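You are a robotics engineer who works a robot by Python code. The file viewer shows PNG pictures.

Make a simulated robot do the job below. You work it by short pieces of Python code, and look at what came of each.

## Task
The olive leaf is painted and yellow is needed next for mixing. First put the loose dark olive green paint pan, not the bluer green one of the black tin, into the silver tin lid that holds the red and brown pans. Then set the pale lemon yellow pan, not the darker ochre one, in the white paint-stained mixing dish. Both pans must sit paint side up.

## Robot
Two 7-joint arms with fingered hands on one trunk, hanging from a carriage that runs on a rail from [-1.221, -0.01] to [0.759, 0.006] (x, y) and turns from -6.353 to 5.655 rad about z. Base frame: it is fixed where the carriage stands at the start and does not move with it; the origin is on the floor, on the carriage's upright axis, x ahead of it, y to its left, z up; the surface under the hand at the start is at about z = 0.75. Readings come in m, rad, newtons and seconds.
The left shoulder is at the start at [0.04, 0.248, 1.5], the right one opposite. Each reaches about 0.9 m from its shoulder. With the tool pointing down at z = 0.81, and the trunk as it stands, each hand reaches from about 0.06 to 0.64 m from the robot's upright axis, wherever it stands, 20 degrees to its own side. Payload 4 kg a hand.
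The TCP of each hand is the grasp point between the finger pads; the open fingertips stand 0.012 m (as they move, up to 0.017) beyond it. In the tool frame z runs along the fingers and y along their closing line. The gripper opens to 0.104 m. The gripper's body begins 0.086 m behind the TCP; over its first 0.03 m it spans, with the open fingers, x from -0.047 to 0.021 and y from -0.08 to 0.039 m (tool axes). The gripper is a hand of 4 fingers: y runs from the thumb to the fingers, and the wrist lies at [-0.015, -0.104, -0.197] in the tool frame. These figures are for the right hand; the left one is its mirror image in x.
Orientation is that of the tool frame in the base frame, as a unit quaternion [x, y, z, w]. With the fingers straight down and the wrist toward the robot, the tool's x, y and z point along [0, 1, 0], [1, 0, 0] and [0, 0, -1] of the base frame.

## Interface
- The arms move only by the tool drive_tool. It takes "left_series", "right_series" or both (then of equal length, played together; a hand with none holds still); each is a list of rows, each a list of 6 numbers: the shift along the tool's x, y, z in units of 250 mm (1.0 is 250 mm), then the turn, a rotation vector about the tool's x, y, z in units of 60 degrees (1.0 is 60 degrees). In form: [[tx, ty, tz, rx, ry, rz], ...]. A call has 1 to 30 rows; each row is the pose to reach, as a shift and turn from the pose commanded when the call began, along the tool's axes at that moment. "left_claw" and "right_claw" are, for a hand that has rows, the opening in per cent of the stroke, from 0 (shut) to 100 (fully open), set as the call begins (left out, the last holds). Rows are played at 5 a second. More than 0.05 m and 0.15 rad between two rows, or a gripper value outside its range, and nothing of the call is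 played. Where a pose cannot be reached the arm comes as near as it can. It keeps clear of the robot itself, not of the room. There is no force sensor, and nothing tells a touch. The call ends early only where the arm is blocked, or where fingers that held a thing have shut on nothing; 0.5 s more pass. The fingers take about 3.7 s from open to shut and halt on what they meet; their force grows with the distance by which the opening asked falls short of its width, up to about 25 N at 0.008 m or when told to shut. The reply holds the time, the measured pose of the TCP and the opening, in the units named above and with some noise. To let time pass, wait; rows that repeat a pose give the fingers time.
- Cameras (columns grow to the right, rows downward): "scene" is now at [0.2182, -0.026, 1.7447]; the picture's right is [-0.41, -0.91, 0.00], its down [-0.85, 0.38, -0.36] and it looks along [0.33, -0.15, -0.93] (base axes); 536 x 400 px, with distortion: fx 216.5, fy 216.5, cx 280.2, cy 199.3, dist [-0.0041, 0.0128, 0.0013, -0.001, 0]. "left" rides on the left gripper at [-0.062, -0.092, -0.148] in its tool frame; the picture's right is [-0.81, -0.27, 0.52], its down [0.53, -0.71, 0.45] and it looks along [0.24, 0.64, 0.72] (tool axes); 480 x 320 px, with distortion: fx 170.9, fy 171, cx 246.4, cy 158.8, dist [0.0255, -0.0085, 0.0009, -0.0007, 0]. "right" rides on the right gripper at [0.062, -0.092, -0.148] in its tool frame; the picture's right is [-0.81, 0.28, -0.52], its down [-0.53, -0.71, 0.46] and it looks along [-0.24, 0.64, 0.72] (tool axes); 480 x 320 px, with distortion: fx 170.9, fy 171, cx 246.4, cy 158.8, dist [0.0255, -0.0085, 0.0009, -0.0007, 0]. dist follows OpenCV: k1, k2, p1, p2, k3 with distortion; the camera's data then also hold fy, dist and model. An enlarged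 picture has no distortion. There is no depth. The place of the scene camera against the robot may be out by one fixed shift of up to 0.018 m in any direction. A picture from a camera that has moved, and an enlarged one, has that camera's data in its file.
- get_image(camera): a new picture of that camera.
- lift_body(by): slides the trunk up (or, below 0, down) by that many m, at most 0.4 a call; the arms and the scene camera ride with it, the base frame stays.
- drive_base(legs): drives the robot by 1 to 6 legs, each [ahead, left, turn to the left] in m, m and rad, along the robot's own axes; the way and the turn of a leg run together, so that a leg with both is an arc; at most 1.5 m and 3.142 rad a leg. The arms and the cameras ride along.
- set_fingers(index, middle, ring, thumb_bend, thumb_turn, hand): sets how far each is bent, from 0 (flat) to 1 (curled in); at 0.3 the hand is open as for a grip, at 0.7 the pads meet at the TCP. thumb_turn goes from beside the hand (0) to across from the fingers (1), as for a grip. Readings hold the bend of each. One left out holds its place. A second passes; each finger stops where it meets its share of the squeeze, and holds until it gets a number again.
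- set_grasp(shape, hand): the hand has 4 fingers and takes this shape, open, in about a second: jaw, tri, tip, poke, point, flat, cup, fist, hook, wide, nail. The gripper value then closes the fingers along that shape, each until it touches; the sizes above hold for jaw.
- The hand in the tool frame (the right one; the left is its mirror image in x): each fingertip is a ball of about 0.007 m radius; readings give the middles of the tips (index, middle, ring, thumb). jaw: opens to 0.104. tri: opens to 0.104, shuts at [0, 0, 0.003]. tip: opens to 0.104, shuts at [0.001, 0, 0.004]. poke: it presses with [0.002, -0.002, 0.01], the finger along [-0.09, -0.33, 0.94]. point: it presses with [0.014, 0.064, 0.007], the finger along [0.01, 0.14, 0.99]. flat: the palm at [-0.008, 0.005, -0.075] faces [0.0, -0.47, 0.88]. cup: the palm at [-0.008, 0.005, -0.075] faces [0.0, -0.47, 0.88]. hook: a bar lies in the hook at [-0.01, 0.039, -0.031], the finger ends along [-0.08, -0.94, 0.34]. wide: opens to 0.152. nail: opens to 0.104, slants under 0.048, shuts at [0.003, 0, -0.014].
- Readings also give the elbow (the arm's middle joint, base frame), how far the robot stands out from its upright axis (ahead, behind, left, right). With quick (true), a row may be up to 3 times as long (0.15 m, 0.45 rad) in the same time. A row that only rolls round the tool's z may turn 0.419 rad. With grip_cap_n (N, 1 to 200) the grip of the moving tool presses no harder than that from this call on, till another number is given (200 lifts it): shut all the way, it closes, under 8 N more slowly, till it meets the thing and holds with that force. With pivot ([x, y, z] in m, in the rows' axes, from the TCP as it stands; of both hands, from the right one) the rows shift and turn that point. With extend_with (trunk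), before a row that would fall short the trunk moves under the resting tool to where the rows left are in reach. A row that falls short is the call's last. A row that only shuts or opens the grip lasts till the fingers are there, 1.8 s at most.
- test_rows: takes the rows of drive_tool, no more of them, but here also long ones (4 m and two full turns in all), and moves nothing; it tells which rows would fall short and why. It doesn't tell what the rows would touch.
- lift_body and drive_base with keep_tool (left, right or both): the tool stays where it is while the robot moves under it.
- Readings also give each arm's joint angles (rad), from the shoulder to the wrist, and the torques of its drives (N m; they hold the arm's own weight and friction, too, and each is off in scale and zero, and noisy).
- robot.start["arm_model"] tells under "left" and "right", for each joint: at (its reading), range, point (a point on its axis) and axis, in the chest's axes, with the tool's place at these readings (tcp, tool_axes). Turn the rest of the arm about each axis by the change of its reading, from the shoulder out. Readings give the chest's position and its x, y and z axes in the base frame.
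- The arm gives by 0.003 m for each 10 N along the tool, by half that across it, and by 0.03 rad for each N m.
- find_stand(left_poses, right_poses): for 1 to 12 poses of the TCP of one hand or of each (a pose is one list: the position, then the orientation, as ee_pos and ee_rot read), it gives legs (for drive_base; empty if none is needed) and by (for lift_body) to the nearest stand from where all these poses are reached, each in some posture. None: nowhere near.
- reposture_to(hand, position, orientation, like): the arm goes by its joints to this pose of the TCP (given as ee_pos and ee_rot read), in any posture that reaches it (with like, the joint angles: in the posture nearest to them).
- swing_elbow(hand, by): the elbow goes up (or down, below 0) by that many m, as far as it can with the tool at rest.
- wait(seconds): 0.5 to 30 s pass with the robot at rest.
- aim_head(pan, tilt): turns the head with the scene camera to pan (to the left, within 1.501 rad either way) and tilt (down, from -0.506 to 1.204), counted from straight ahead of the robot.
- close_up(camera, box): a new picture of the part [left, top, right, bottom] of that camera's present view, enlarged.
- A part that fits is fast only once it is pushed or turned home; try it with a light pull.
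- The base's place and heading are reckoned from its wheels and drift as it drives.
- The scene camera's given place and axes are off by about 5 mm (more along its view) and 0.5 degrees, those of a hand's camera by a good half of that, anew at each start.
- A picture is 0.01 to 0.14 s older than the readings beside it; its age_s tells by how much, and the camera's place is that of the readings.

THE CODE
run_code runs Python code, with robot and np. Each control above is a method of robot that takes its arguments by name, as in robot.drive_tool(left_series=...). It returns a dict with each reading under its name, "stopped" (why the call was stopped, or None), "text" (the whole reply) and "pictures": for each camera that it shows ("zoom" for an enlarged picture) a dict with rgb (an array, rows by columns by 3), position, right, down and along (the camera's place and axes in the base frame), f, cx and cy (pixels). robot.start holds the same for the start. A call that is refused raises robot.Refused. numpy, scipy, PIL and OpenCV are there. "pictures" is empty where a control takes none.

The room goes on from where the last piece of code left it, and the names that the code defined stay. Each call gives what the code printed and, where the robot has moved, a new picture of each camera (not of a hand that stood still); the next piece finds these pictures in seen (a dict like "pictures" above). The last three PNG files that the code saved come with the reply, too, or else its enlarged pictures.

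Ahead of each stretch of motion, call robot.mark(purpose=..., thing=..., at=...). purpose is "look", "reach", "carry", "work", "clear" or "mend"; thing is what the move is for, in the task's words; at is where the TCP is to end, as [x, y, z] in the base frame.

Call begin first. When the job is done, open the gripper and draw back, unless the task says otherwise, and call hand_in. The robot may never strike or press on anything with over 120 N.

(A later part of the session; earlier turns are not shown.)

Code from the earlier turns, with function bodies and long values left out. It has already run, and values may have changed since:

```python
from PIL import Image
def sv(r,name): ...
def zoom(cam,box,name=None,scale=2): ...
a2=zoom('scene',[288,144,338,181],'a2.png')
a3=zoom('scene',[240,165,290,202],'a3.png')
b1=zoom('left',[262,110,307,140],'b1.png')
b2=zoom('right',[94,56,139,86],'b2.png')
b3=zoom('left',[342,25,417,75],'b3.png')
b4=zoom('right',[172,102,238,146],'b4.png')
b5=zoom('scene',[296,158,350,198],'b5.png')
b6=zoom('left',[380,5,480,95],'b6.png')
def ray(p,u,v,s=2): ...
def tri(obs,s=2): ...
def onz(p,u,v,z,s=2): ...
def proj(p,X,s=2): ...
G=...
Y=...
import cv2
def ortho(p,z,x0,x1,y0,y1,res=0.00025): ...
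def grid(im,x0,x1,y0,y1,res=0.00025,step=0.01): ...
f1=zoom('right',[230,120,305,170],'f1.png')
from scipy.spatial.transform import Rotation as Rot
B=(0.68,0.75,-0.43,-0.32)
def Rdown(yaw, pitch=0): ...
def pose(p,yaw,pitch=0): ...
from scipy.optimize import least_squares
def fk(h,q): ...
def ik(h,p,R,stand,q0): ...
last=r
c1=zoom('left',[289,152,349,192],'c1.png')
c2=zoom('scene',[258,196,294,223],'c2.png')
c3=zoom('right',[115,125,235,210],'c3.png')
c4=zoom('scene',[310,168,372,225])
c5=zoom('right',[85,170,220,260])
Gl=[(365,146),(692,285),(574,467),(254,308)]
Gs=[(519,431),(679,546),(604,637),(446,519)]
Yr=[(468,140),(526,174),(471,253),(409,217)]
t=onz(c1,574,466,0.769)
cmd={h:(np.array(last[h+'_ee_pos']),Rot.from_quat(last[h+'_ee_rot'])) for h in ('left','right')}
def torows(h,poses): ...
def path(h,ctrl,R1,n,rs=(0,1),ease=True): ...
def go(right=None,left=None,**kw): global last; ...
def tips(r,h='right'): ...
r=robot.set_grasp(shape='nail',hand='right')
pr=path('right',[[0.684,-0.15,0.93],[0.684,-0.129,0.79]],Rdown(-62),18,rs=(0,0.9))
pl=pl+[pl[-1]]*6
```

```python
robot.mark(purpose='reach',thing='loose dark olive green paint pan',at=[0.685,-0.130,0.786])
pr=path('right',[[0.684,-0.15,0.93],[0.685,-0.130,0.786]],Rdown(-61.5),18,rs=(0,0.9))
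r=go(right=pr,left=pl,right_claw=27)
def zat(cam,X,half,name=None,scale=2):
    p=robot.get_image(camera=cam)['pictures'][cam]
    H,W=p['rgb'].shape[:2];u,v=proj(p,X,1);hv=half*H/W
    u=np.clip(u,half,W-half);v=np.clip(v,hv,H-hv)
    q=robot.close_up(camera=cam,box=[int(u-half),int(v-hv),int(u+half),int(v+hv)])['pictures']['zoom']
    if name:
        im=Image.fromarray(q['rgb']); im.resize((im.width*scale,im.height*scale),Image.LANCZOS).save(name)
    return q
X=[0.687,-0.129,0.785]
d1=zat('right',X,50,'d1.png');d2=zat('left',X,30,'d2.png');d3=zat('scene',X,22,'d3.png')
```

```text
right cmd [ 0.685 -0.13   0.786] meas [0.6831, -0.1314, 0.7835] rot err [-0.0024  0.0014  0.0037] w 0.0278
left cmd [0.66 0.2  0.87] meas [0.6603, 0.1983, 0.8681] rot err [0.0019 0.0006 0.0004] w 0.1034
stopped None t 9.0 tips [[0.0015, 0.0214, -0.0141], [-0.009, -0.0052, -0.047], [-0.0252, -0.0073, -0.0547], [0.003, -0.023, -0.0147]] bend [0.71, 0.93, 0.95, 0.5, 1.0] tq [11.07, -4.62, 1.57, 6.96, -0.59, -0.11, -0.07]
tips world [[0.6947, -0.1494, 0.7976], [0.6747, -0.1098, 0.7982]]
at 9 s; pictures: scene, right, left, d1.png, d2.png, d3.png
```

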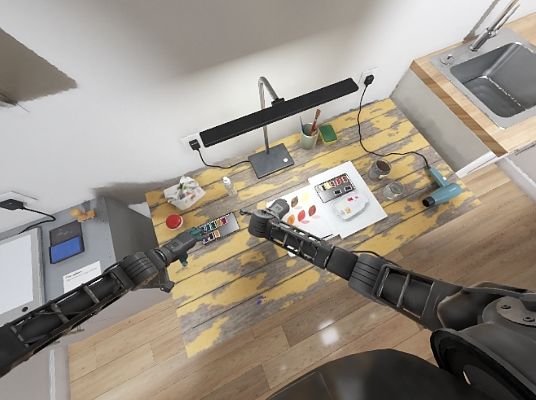

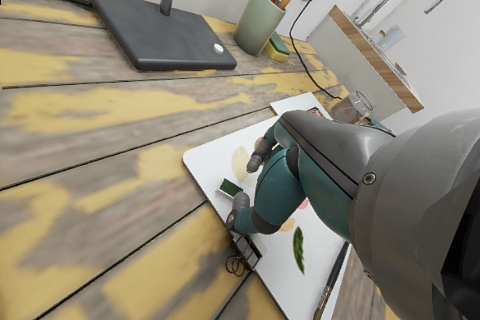

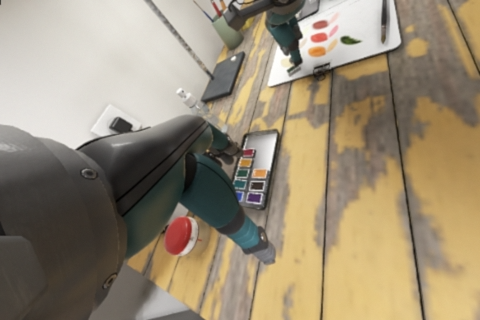

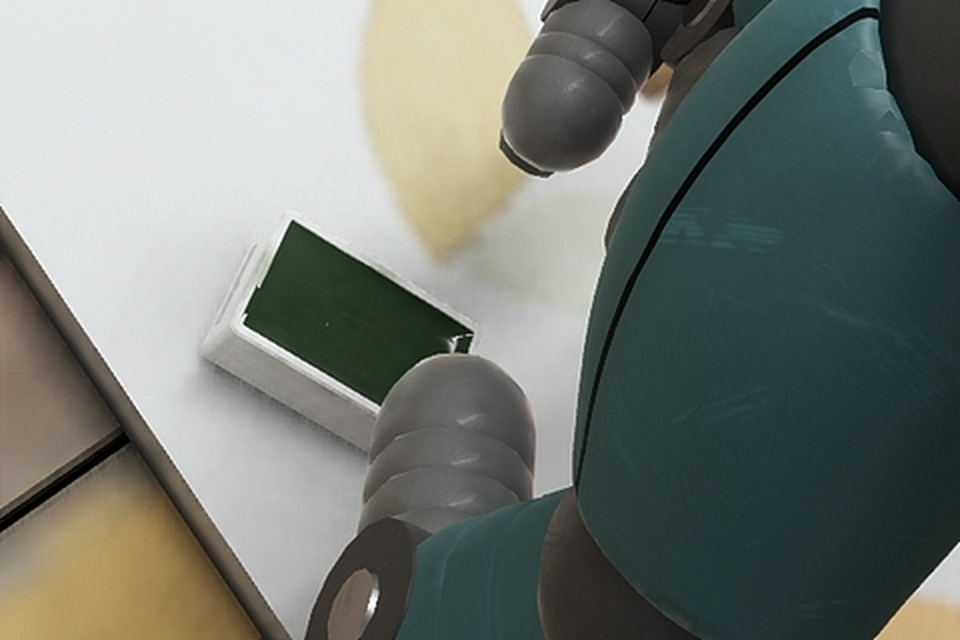

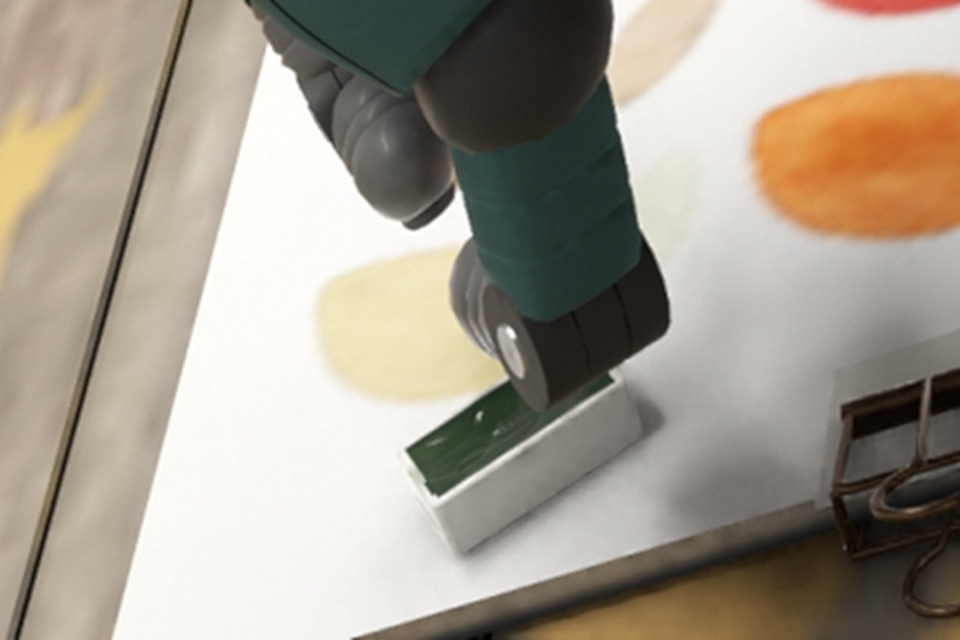

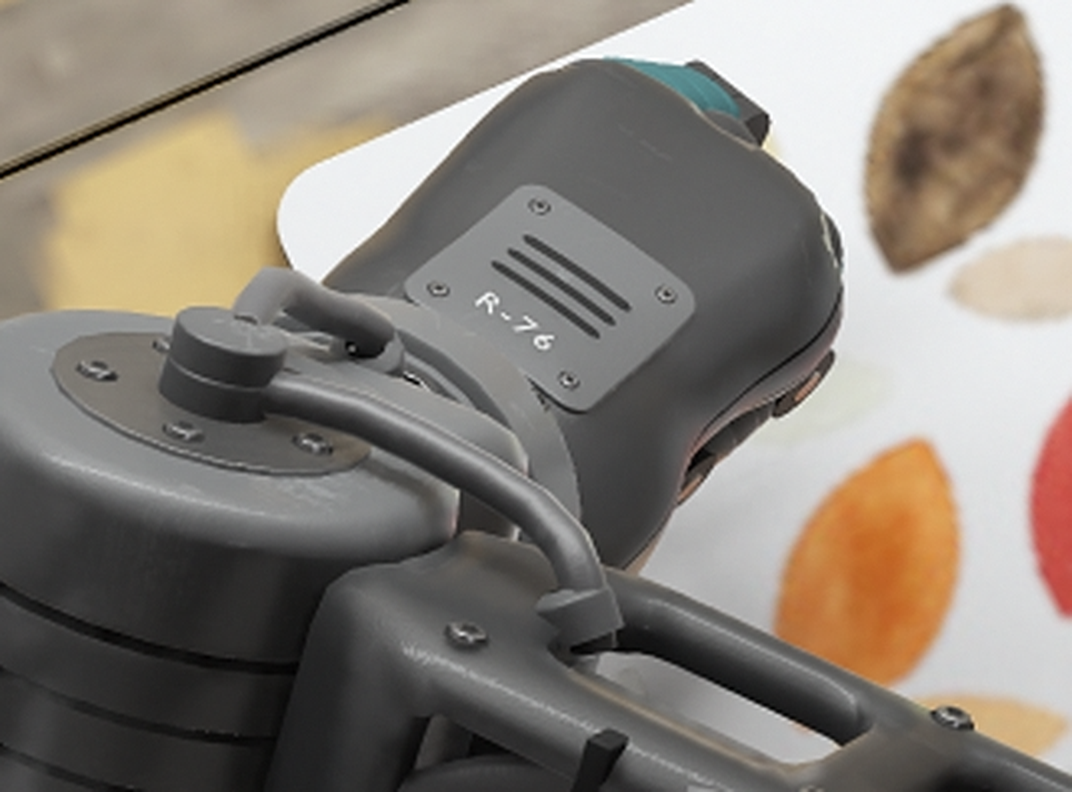

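```python
T=tips(last)
print('pred tips d1',proj(d1,T[0]),proj(d1,T[3]),'d2',proj(d2,T[0]),proj(d2,T[3]))
print('index ball',tri([(d1,561,114),(d2,403,170)]),T[0])
print('thumb pin',tri([(d1,355,603),(d2,510,348)]),T[3])
print('nail corner',tri([(d1,500,147),(d2,412,229)]),tri([(d1,547,178),(d2,453,195)]))
print('pan corners',tri([(d1,289,209),(d2,399,452)]),tri([(d1,233,326),(d2,438,504)]),tri([(d1,481,328),(d2,560,338)]),'bottom',tri([(d1,201,354),(d2,460,555)]))
for uv in [(289,209),(233,326),(482,327)]: print(onz(d1,*uv,0.769))
for uv in [(399,452),(438,504),(622,378)]: print(onz(d2,*uv,0.769))
for i in range(3):
    r=robot.get_image(camera='right');print(r.get('right_ee_pos'),r.get('right_ee_rot'),r['pictures']['right']['position'])
```

```text
pred tips d1 [614.3169 147.4721] [498.1758 486.3902] d2 [431.8399 167.013 ] [531.7677 300.5395]
index ball (array([ 0.6996, -0.1469,  0.7986]), array([0.0022, 0.0022])) [ 0.6947 -0.1494  0.7976]
thumb pin (array([ 0.6742, -0.0887,  0.8048]), array([0.0024, 0.0024])) [ 0.6747 -0.1098  0.7982]
nail corner (array([ 0.7002, -0.1422,  0.7924]), array([0.0027, 0.0027])) (array([ 0.6943, -0.1449,  0.7931]), array([0.0028, 0.0028]))
pan corners (array([ 0.7092, -0.1297,  0.7684]), array([0.0024, 0.0024])) (array([ 0.701 , -0.1148,  0.7684]), array([0.0026, 0.0026])) (array([ 0.6851, -0.1417,  0.7697]), array([0.0016, 0.0016])) bottom (array([ 0.7008, -0.1145,  0.7593]), array([0.0026, 0.0026]))
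[ 0.711  -0.1277  0.769 ]
[ 0.7031 -0.1127  0.769 ]
[ 0.6863 -0.1411  0.769 ]
[ 0.7072 -0.131   0.769 ]
[ 0.6989 -0.1161  0.769 ]
[ 0.6738 -0.1308  0.769 ]
None None [ 0.6942 -0.0185  0.9317]
None None [ 0.6942 -0.0185  0.9317]
None None [ 0.6942 -0.0185  0.9317]
at 9 s; pictures: none, as the robot has not moved
```

```python
OBS=[]  # (pic, cam, epoch, name, u, v)
def add(p,cam,ep,d):
    for k,uv in d.items(): OBS.append((p,cam,ep,k,uv))
for i,(s_,l,r_) in enumerate(G): add(a3,'scene',0,{f'G{i}':s_});add(b1,'left',0,{f'G{i}':l});add(b2,'right',0,{f'G{i}':r_})
for i,(s_,l,r_) in enumerate(Y): add(a2,'scene',0,{f'Y{i}':s_});add(b3,'left',0,{f'Y{i}':l});add(b4,'right',0,{f'Y{i}':r_})
for i in range(4): add(c1,'left',1,{f'G{i}':Gl[i]});add(c2,'scene',1,{f'G{i}':Gs[i]});add(c3,'right',1,{f'Y{i}':Yr[i]})
add(a2,'scene',0,{'R':(671,297),'K':(495,512)});add(b6,'left',0,{'R':(442,145),'K':(311,340)});add(b4,'right',0,{'R':(730,535),'K':(393,461)});add(c3,'right',1,{'R':(700,396),'K':(390,373)})
add(d1,'right',1,{'G0':(289,209),'G3':(233,326),'G1':(482,327),'I1':(561,114)})
add(d2,'left',1,{'G0':(399,452),'G3':(438,504),'G2':(622,378),'I1':(403,170)})
add(f1,'right',0,{'M0':(385,470)})
KN={'I1':(T[0],1),'M0':(tips(robot.start)[1],0)}
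CI={'scene':0,'left':1,'right':2}
def corr(p,cam,c,ep=1):
    a=c[CI[cam]*6:CI[cam]*6+6];M=np.array([p['right'],p['down'],p['along']]).T
    M2=M@Rot.from_rotvec(a[3:]).as_matrix();pos=p['position']+M@a[:3]
    if ep==0:
        Rz=Rot.from_euler('z',c[20]).as_matrix();M2=Rz@M2;pos=Rz@pos+[c[18],c[19],0]
    q=dict(p);q.update(position=pos,right=M2[:,0],down=M2[:,1],along=M2[:,2]);return q
def BA():
    names=sorted({o[3] for o in OBS});X0=[]
    for n in names:
        X0.append(KN[n][0] if n in KN else tri([(o[0],*o[4]) for o in OBS if o[3]==n])[0])
    sg=np.r_[[.008]*3,[.008]*3,[.003]*3,[.005]*3,[.003]*3,[.005]*3,.003,.003,.003]
    def f(x):
        c=x[:21];P=dict(zip(names,x[21:].reshape(-1,3)));res=[c/sg]
        for p,cam,ep,n,uv in OBS:
            o,d=ray(corr(p,cam,c,ep),*uv);res.append(np.cross(P[n]-o,d)/0.0008)
        for n,(k,ep) in KN.items():
            if ep==0: k=Rot.from_euler('z',c[20]).apply(k)+[c[18],c[19],0]
            res.append((P[n]-k)/0.0008)
        return np.concatenate(res)
    s=least_squares(f,np.r_[np.zeros(21),np.ravel(X0)],x_scale=0.001)
    return s.x[:21],dict(zip(names,s.x[21:].reshape(-1,3))),s
CAL,PT,s=BA();print(CAL[:18].reshape(3,6),CAL[18:],s.cost)
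for k,v in PT.items(): print(k,v)
for p,cam,ep,n,uv in OBS:
    q=corr(p,cam,CAL,ep)
    if n in('G0','Y0','I1','M0'): print(cam,ep,n,onz(q,*uv,PT[n][2])-PT[n])
print('G',np.mean([PT[f'G{i}'] for i in range(4)],0),'Y',np.mean([PT[f'Y{i}'] for i in range(4)],0))
D1=corr(d1,'right',CAL);D2=corr(d2,'left',CAL)
Rt=Rot.from_quat(last['right_ee_rot']);pt=np.array(last['right_ee_pos'])
for nm,a,b in [('ball',(561,114),(403,170)),('pin',(355,603),(510,348)),('nail1',(500,147),(412,229)),('nail2',(547,178),(453,195))]:
    x,e=tri([(D1,*a),(D2,*b)]);print(nm,x,e,Rt.inv().apply(x-pt))
print(proj(D1,T[3]))
```

```text
[[ 0.0055 -0.0027 -0.0052  0.0003 -0.0015  0.0024]
 [ 0.004  -0.0013  0.0011 -0.0016 -0.0008  0.0012]
 [ 0.0056  0.0033 -0.0018 -0.001   0.0001 -0.0027]] [ 0.0014 -0.0001 -0.0016] 7.9723557187009995
G0 [ 0.7049 -0.1326  0.7661]
G1 [ 0.6795 -0.1465  0.7658]
G2 [ 0.6707 -0.1311  0.7666]
G3 [ 0.6968 -0.1173  0.7663]
I1 [ 0.695  -0.1493  0.7974]
K [ 0.6609 -0.4045  0.7662]
M0 [ 0.4658 -0.5022  1.0273]
R [ 0.6969 -0.4722  0.7661]
Y0 [ 0.7289 -0.3848  0.7665]
Y1 [ 0.729  -0.4023  0.7668]
Y2 [ 0.6998 -0.4031  0.7667]
Y3 [ 0.6994 -0.3855  0.7666]
scene 0 G0 [-0.0003 -0.0001 -0.    ]
left 0 G0 [-0.0002  0.0001  0.    ]
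right 0 G0 [0.0003 0.     0.    ]
scene 0 Y0 [-0.0001  0.      0.    ]
left 0 Y0 [-0.0001  0.0001  0.    ]
right 0 Y0 [0.0003 0.     0.    ]
left 1 G0 [0.0001 0.0001 0.    ]
scene 1 G0 [-0.      0.0001  0.    ]
right 1 Y0 [ 0.     -0.0001  0.    ]
right 1 G0 [0.0003 0.0002 0.    ]
right 1 I1 [ 0.0001 -0.0001  0.    ]
left 1 G0 [-0.0002 -0.0004  0.    ]
left 1 I1 [0.0001 0.0006 0.    ]
right 0 M0 [ 0.0001 -0.0001  0.    ]
G [ 0.688  -0.1319  0.7662] Y [ 0.7143 -0.3939  0.7667]
ball [ 0.6953 -0.1496  0.797 ] [0.0002 0.0002] [ 0.0019  0.0218 -0.0135]
pin [ 0.6693 -0.0899  0.8041] [0.0001 0.0001] [ 0.0078 -0.0429 -0.0207]
nail1 [ 0.6959 -0.1451  0.7906] [0.0003 0.0003] [ 0.0046  0.0182 -0.0071]
nail2 [ 0.6898 -0.1474  0.7917] [0.0004 0.0004] [-0.0018  0.0173 -0.0082]
[439.3229 445.6215]
at 9 s; pictures: none, as the robot has not moved
```

```python
cmd['right']=(np.array(last['right_ee_pos']),Rot.from_quat(last['right_ee_rot']))
Gc=np.mean([PT[f'G{i}'] for i in range(4)],0)
dl=(PT['G0']+PT['G3']-PT['G1']-PT['G2']);gy=np.degrees(np.arctan2(dl[1],dl[0]))-90;print(gy)
Rg=Rdown(gy)
robot.mark(purpose='reach',thing='loose dark olive green paint pan',at=[0.6875,-0.132,0.769])
r=robot.set_grasp(shape='tip',hand='right');print(r['right_fingertips'],r['right_ee_pos'])
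tg=np.r_[Gc[:2],0.783]-Rg.apply([0.001,0,0])
r=go(right=path('right',[tg],Rg,10),right_claw=29)
X=[0.688,-0.132,0.775]
e1=corr(zat('right',X,50,'e1.png'),'right',CAL);e2=corr(zat('left',X,30,'e2.png'),'left',CAL)
```

```text
-61.658672888704665
[[0.0, 0.054, 0.0036], [-0.009, -0.0052, -0.047], [-0.0252, -0.0073, -0.0547], [0.0021, -0.0577, 0.0017]] [0.6831, -0.1312, 0.7838]
right cmd [ 0.6871 -0.1323  0.783 ] meas [0.6874, -0.1324, 0.7857] rot err [-0.0024  0.0014 -0.0018] w 0.0281
stopped None t 13.1 tips [[-0.0008, 0.0224, 0.0036], [-0.009, -0.0052, -0.047], [-0.0252, -0.0073, -0.0547], [0.0005, -0.0234, 0.0033]] bend [0.58, 0.93, 0.95, 0.59, 1.0] tq [10.94, -4.65, 1.51, 6.89, -0.55, -0.13, -0.13]
tips world [[0.6973, -0.1525, 0.7821], [0.6768, -0.1116, 0.7824]]
at 13 s; pictures: scene, right, e1.png, e2.png
```

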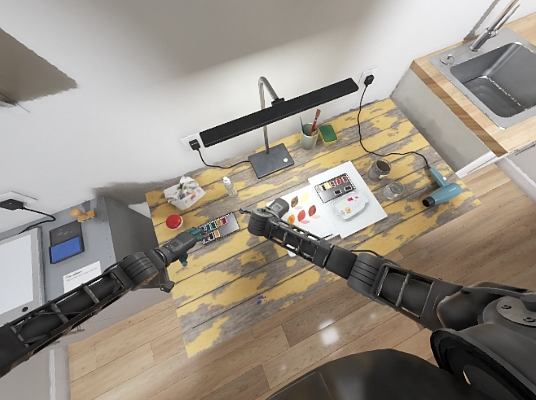

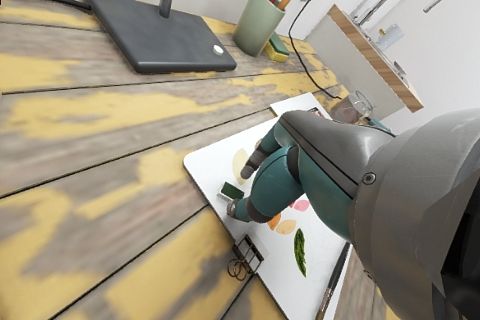

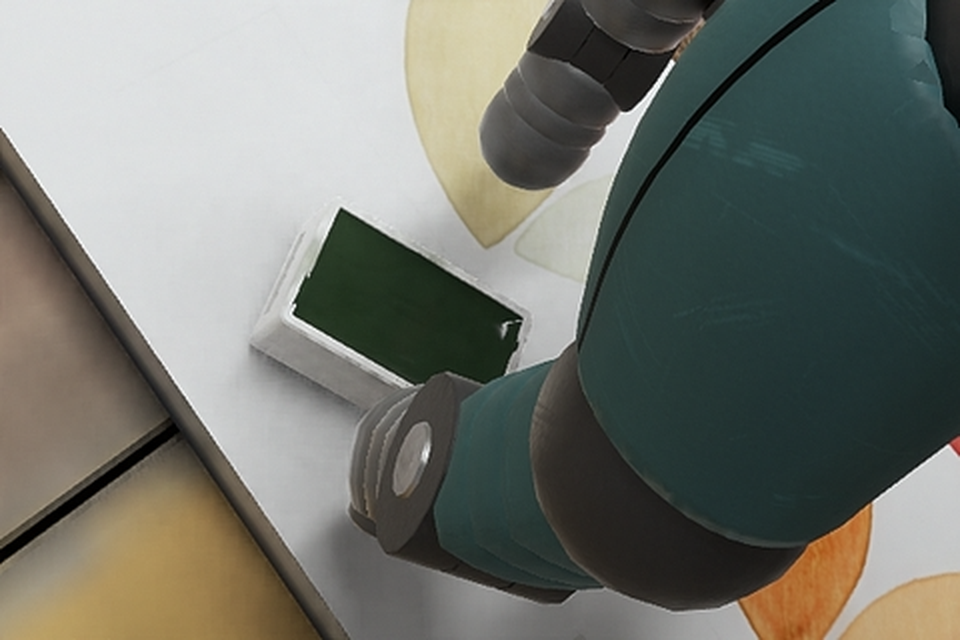

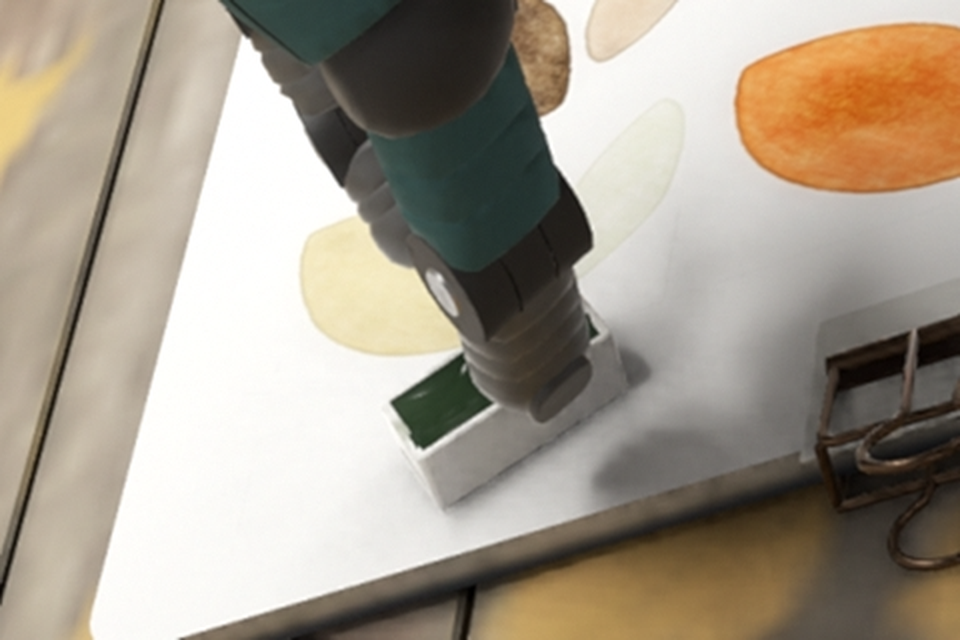

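```python
def overlay(p,name,pts=(),balls=(),scale=2):
    im=np.array(Image.fromarray(p['rgb']).resize((p['rgb'].shape[1]*scale,p['rgb'].shape[0]*scale),Image.LANCZOS))
    for X in pts:
        u=proj(p,X,scale);cv2.drawMarker(im,tuple(int(round(a)) for a in u),(255,0,255),cv2.MARKER_CROSS,10,1)
    for X in balls:
        u=proj(p,X,scale);rr=0.007*p['f']*scale/((X-p['position'])@p['along']);cv2.circle(im,tuple(int(round(a)) for a in u),int(rr),(0,255,255),1)
    Image.fromarray(im).save(name)
T2=tips(last)
Gp=[PT[f'G{i}'] for i in range(4)];Gp=Gp+[g-[0,0,0.009] for g in Gp]
overlay(e1,'e1.png',Gp,T2[[0,3]]);overlay(e2,'e2.png',Gp,T2[[0,3]])
print(tri([(e1,250,345),(e2,444,508)]),tri([(e1,281,318),(e2,421,458)]),tri([(e1,335,197),(e2,382,405)]))
Rt=Rot.from_quat(last['right_ee_rot']);pt=np.array(last['right_ee_pos'])
for nm,a,b in [('pin',(412,459),(442,293)),('nail',(351,508),(540,421))]:
    x,e=tri([(e1,*a),(e2,*b)]);print(nm,x,e,Rt.inv().apply(x-pt))
print(last['text'])
```

```text
(array([ 0.6963, -0.1178,  0.7571]), array([0.0002, 0.0002])) (array([ 0.6966, -0.1181,  0.7661]), array([0.0003, 0.0003])) (array([ 0.7051, -0.1337,  0.7658]), array([0.0004, 0.0004]))
pin [ 0.6785 -0.1008  0.801 ] [0.0006 0.0006] [ 0.0071 -0.032  -0.0154]
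nail [ 0.6755 -0.1081  0.7731] [0.0003 0.0003] [ 0.0011 -0.0271  0.0126]
t: 13.1
left_ee_pos: [0.6604, 0.1983, 0.8682]
left_ee_rot: [0.954, 0.301, 0.0, -0.001]
left_gripper_width: 0.1034
left_shape: jaw
left_bend: [0.3, 0.3, 0.3, 0.3, 0.97]
left_fingertips: [[-0.0059, 0.0581, 0.0025], [0.0106, 0.059, 0.0044], [0.028, 0.0593, 0.0004], [-0.001, -0.0593, 0.0022]]
left_joint angles: [1.283, 0.904, -2.178, 1.71, 0.88, -0.159, 0.351]
left_joint torques: [15.69, 2.87, 8.05, 1.19, -0.11, 0.55, 0.1]
left_elbow: [0.4628, 0.4848, 1.3204]
right_ee_pos: [0.6874, -0.1324, 0.7857]
right_ee_rot: [0.97, 0.244, -0.001, 0.001]
right_gripper_width: 0.0281
right_shape: tip
right_bend: [0.58, 0.93, 0.95, 0.59, 1.0]
right_fingertips: [[-0.0008, 0.0224, 0.0036], [-0.009, -0.0052, -0.047], [-0.0252, -0.0073, -0.0547], [0.0005, -0.0234, 0.0033]]
right_joint angles: [0.225, 0.03, -0.682, 1.19, -0.476, -1.473, 1.803]
right_joint torques: [10.94, -4.65, 1.51, 6.89, -0.55, -0.13, -0.13]
right_elbow: [0.3477, -0.2368, 1.088]
right joints allow a turn about the tool's z of: [1.222, -1.92]
trunk travel left (down, up): [-0.602, 0.161]
robot x, y, heading: [0.2145, -0.0003, -0.007]
stands out: [0.515, 0.094, 0.569, 0.319]
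chest position: [0.2147, 0.0017, 1.3998]
chest axes: [[1.0, -0.0077, 0.0], [0.0077, 1.0, 0.0], [0.0, 0.0, 1.0]]
head pan, tilt: [-0.421, 1.201]
at 13 s; pictures: e1.png, e2.png
```

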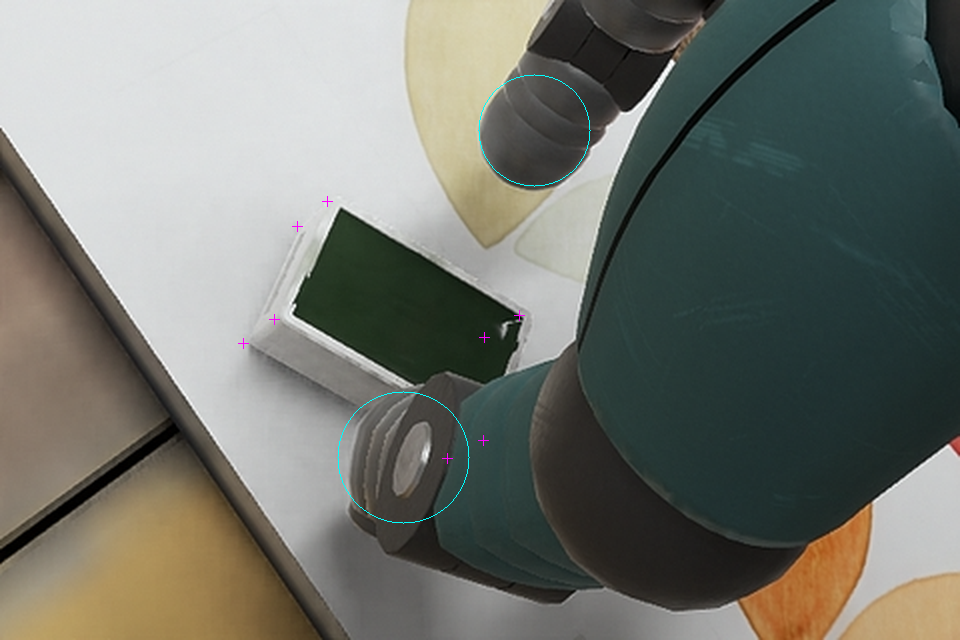

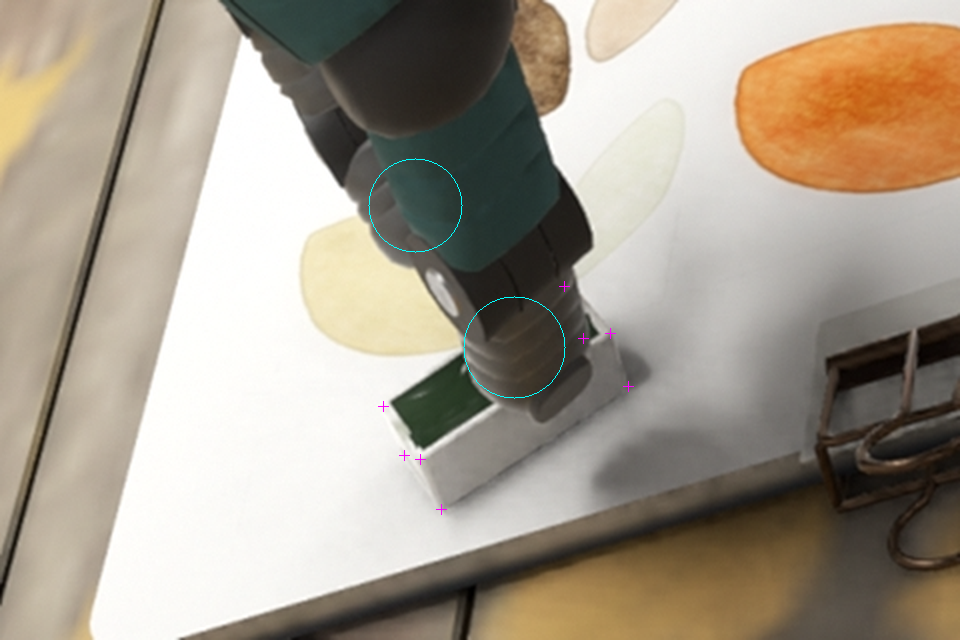

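```python
robot.mark(purpose='reach',thing='loose dark olive green paint pan',at=[0.688,-0.132,0.768])
tg=np.array([0.6880,-0.1322,0.7678])
r=go(right=path('right',[tg],Rg,4))
r=go(right=[cmd['right']],right_claw=0,grip_cap_n=5)
X=[0.688,-0.132,0.767]
e1=corr(zat('right',X,45),'right',CAL);e2=corr(zat('left',X,30),'left',CAL)
T2=tips(last);overlay(e1,'e1.png',Gp,T2[[0,3]]);overlay(e2,'e2.png',Gp,T2[[0,3]])
```

```text
right cmd [ 0.688  -0.1322  0.7678] meas [0.6892, -0.1304, 0.7692] rot err [-0.0019 -0.0005 -0.0018] w 0.0288
stopped None t 14.2 tips [[-0.0008, 0.0224, 0.0036], [-0.009, -0.0052, -0.047], [-0.0252, -0.0073, -0.0547], [0.0005, -0.0234, 0.0033]] bend [0.58, 0.93, 0.95, 0.59, 1.0] tq [10.28, -4.29, 1.8, 6.02, -0.38, 0.13, -0.1]
tips world [[0.6991, -0.1505, 0.7656], [0.6786, -0.1096, 0.7659]]
right cmd [ 0.688  -0.1322  0.7678] meas [0.6895, -0.1306, 0.7694] rot err [-0.0039 -0.001  -0.0018] w 0.0136
stopped None t 15.8 tips [[0.0012, 0.0135, 0.0046], [-0.0087, -0.0036, -0.053], [-0.0247, -0.0061, -0.0615], [0.0005, -0.0151, 0.0031]] bend [0.64, 0.97, 0.99, 0.64, 1.0] tq [9.89, -4.54, 1.38, 5.29, -0.15, 0.05, -0.14]
tips world [[0.6969, -0.1419, 0.7649], [0.6828, -0.1171, 0.7662]]
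at 16 s; pictures: scene, right, e1.png, e2.png
```

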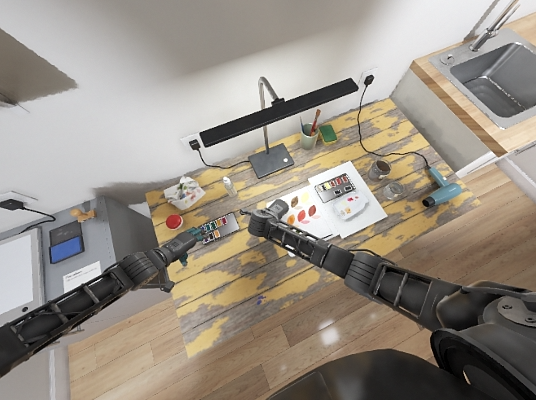

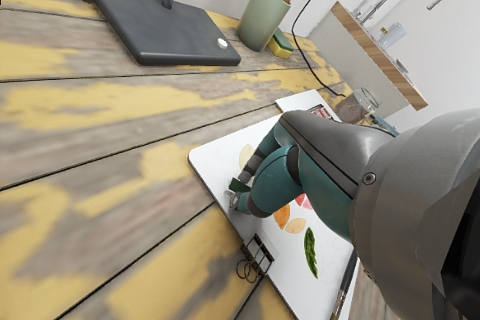

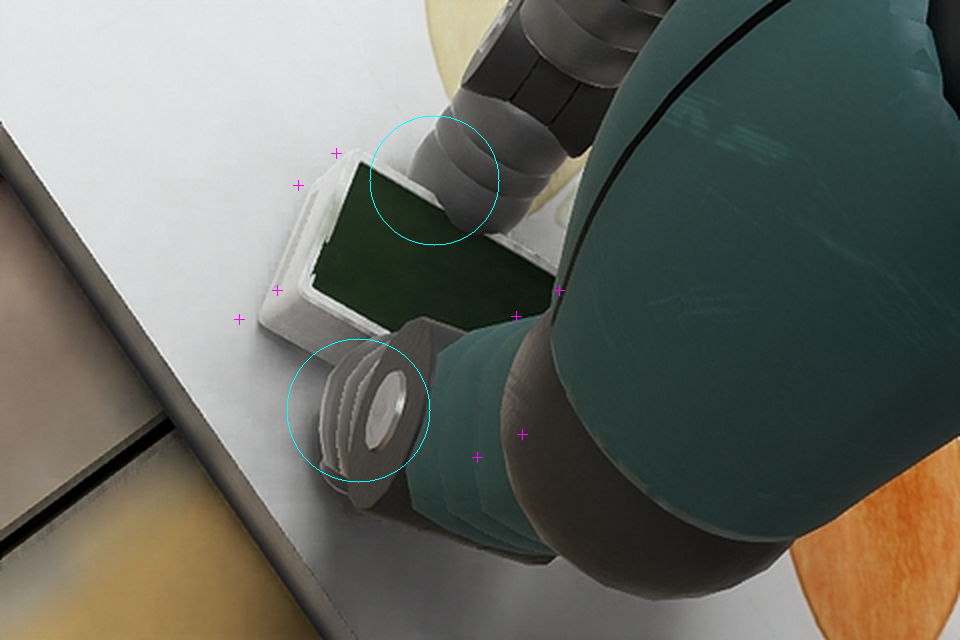

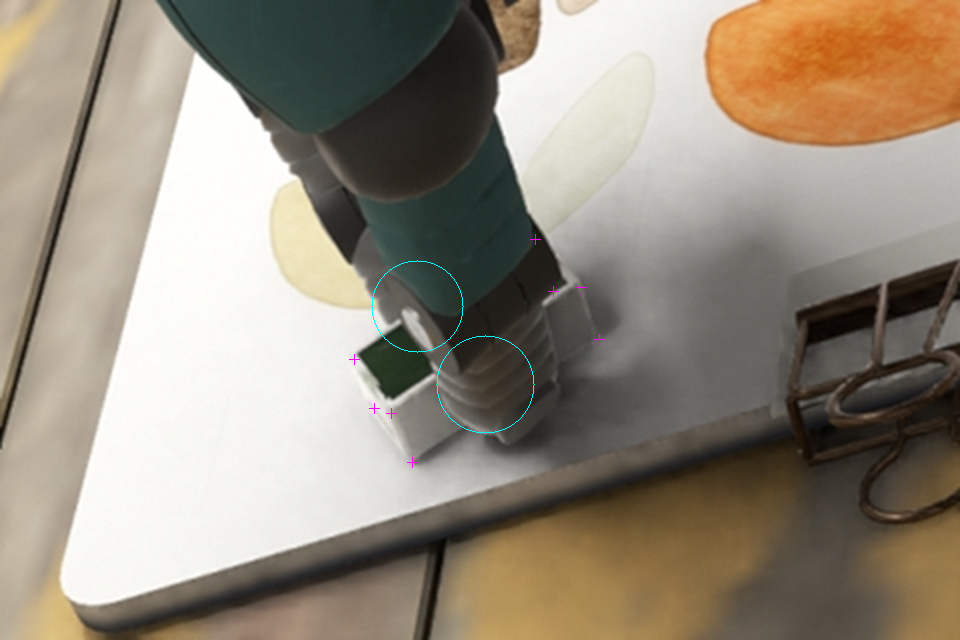

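```python
print(e1['position'],last['pictures']['right']['position'])
robot.mark(purpose='carry',thing='loose dark olive green paint pan',at=[0.674,-0.366,0.768])
r=go(right=path('right',[cmd['right'][0]+[0,0,0.03]],Rg,5))
X=[0.688,-0.132,0.797]
e1=corr(zat('right',X,45,'e1.png'),'right',CAL);e2=corr(zat('left',X,30,'e2.png'),'left',CAL)
C3=corr(c3,'right',CAL);C4=corr(c4,'scene',CAL);C5=corr(c5,'right',CAL)
B=(0.54,0.76,-0.53,-0.31)
Image.fromarray(grid(ortho(C4,0.7655,*B),*B)).save('o1.png')
B5=corr(b5,'scene',CAL,0);B6=corr(b6,'left',CAL,0)
for a,b in [((553,466),(752,412)),((408,534),(566,529)),((398,440),(513,465)),((636,290),(797,243))]: print(tri([(B5,*a),(B6,*b)]))
```

```text
Traceback (most recent call last):
  File "code21", line 1, in <module>
    print(e1['position'],last['pictures']['right']['position'])
                         ~~~~~~~~~~~~~~~~^^^^^^^^^
KeyError: 'right'
at 16 s; pictures: none, as the robot has not moved
```

```python
Rt=Rot.from_quat(last['right_ee_rot']);print(Rt.inv().apply(seen['right']['position']-np.array(last['right_ee_pos'])),Rt.inv().apply(seen['right']['along']))
robot.mark(purpose='carry',thing='loose dark olive green paint pan',at=[0.674,-0.366,0.768])
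r=go(right=path('right',[cmd['right'][0]+[0,0,0.03]],Rg,5))
X=[0.688,-0.132,0.797]
e1=corr(zat('right',X,45,'e1.png'),'right',CAL);e2=corr(zat('left',X,30,'e2.png'),'left',CAL)
C3=corr(c3,'right',CAL);C4=corr(c4,'scene',CAL);C5=corr(c5,'right',CAL)
B=(0.54,0.76,-0.53,-0.31)
Image.fromarray(grid(ortho(C4,0.7655,*B),*B)).save('o1.png')
B5=corr(b5,'scene',CAL,0);B6=corr(b6,'left',CAL,0)
for a,b in [((553,466),(752,412)),((408,534),(566,529)),((398,440),(513,465)),((636,290),(797,243))]: print(tri([(B5,*a),(B6,*b)]))
```

```text
[ 0.0608 -0.0924 -0.1493] [-0.243   0.6442  0.7253]
right cmd [ 0.688  -0.1322  0.7978] meas [0.6876, -0.1311, 0.7992] rot err [-0.0019 -0.0005 -0.0018] w 0.0135
stopped None t 17.2 tips [[0.0012, 0.0135, 0.0046], [-0.0081, -0.0027, -0.057], [-0.0247, -0.0044, -0.0639], [0.0005, -0.0151, 0.0031]] bend [0.64, 1.0, 1.0, 0.64, 1.0] tq [10.77, -3.75, 1.7, 6.96, -0.63, -0.18, -0.09]
tips world [[0.695, -0.1424, 0.7946], [0.6809, -0.1176, 0.7961]]
(array([ 0.5667, -0.4296,  0.7608]), array([0.0001, 0.0001]))
(array([ 0.5649, -0.3865,  0.7614]), array([0., 0.]))
(array([ 0.5897, -0.3967,  0.7609]), array([0., 0.]))
(array([ 0.6021, -0.4737,  0.761 ]), array([0.0005, 0.0005]))
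at 17 s; pictures: scene, right, e1.png, e2.png, o1.png
```

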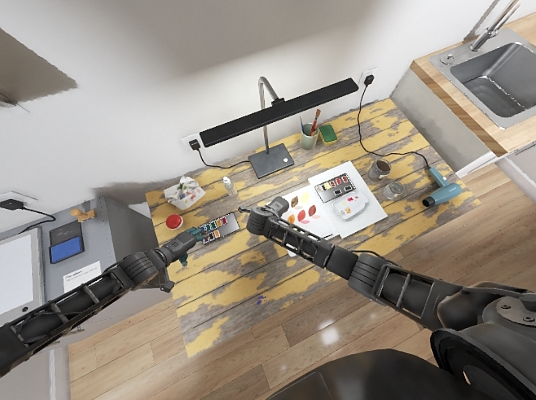

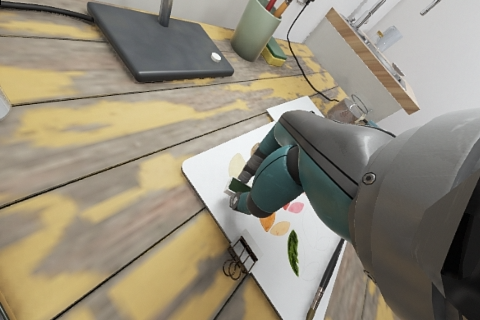

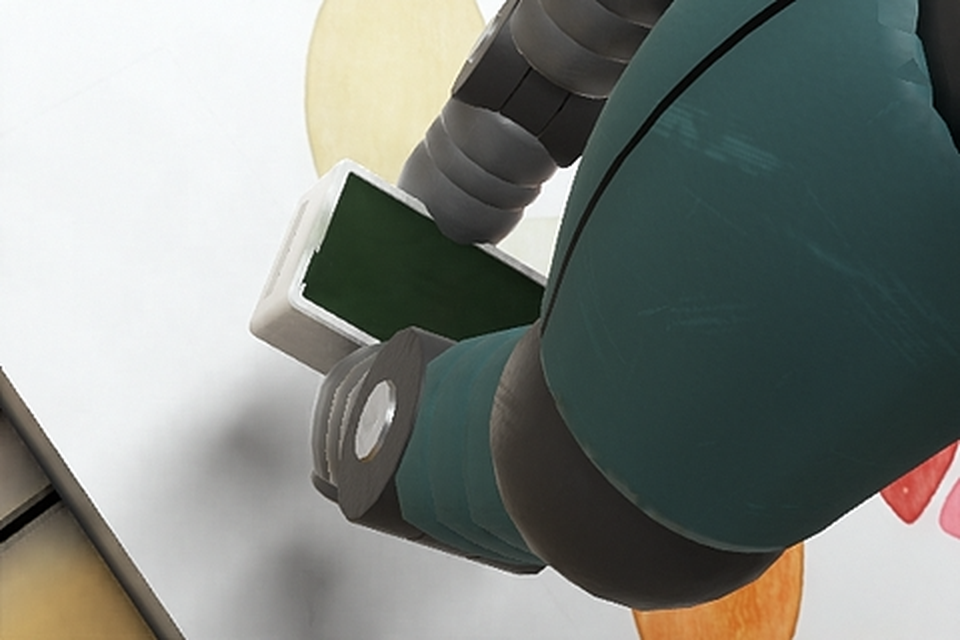

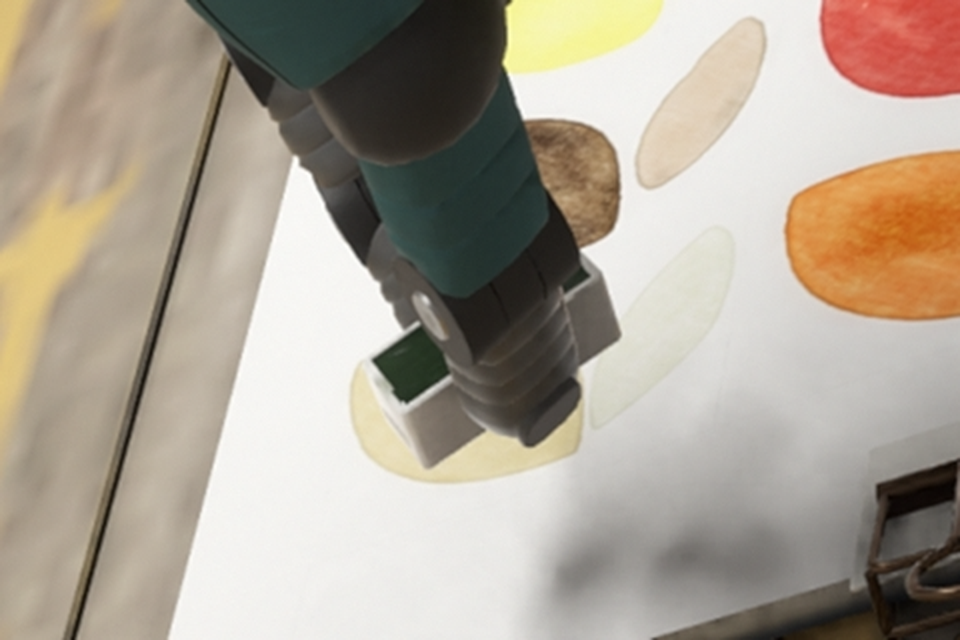

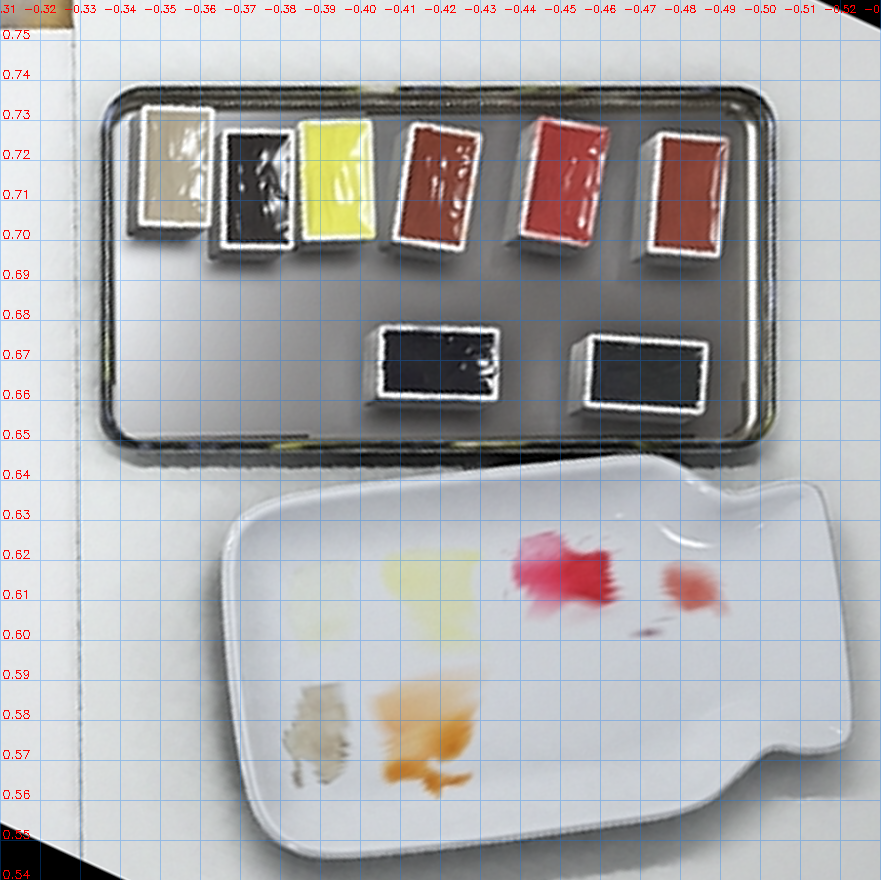

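```python
Rp=Rdown(-88)
pr=path('right',[[0.68,-0.25,0.815],[0.674,-0.37,0.815],[0.674,-0.370,0.784]],Rp,13,rs=(0,0.9))
r=go(right=pr)
X=[0.68,-0.37,0.77]
e1=corr(zat('right',X,60),'right',CAL);e2=corr(zat('left',X,30),'left',CAL);e3=corr(zat('scene',X,25),'scene',CAL)
Yp=[PT[f'Y{i}'] for i in range(4)]
foot=[np.array([0.674+a*0.0147,-0.370+b*0.0088,0.7576]) for a in(-1,1) for b in(-1,1)]
T2=tips(last)
for p,n in((e1,'e1.png'),(e2,'e2.png'),(e3,'e3.png')): overlay(p,n,Yp+foot+[PT['K']],T2[[0,3]])
```

```text
right cmd [ 0.674 -0.37   0.784] meas [0.6738, -0.3239, 0.8059] rot err [ 0.002  -0.002   0.0611] w 0.0
stopped stopped in row 10 (right hand): the held thing left the tool; the commanded pose is now the measured one t 19.4 tips [[0.0017, 0.005, 0.0049], [-0.0077, -0.0045, -0.0473], [-0.0246, -0.0068, -0.056], [0.0, -0.0083, 0.0024]] bend [0.67, 0.93, 0.95, 0.7, 1.0] tq [11.51, 1.36, 2.59, 6.34, -0.68, -0.05, -0.06]
tips world [[0.676, -0.3287, 0.801], [0.673, -0.3156, 0.8035]]
at 19 s; pictures: scene, right, e1.png, e2.png, e3.png
```

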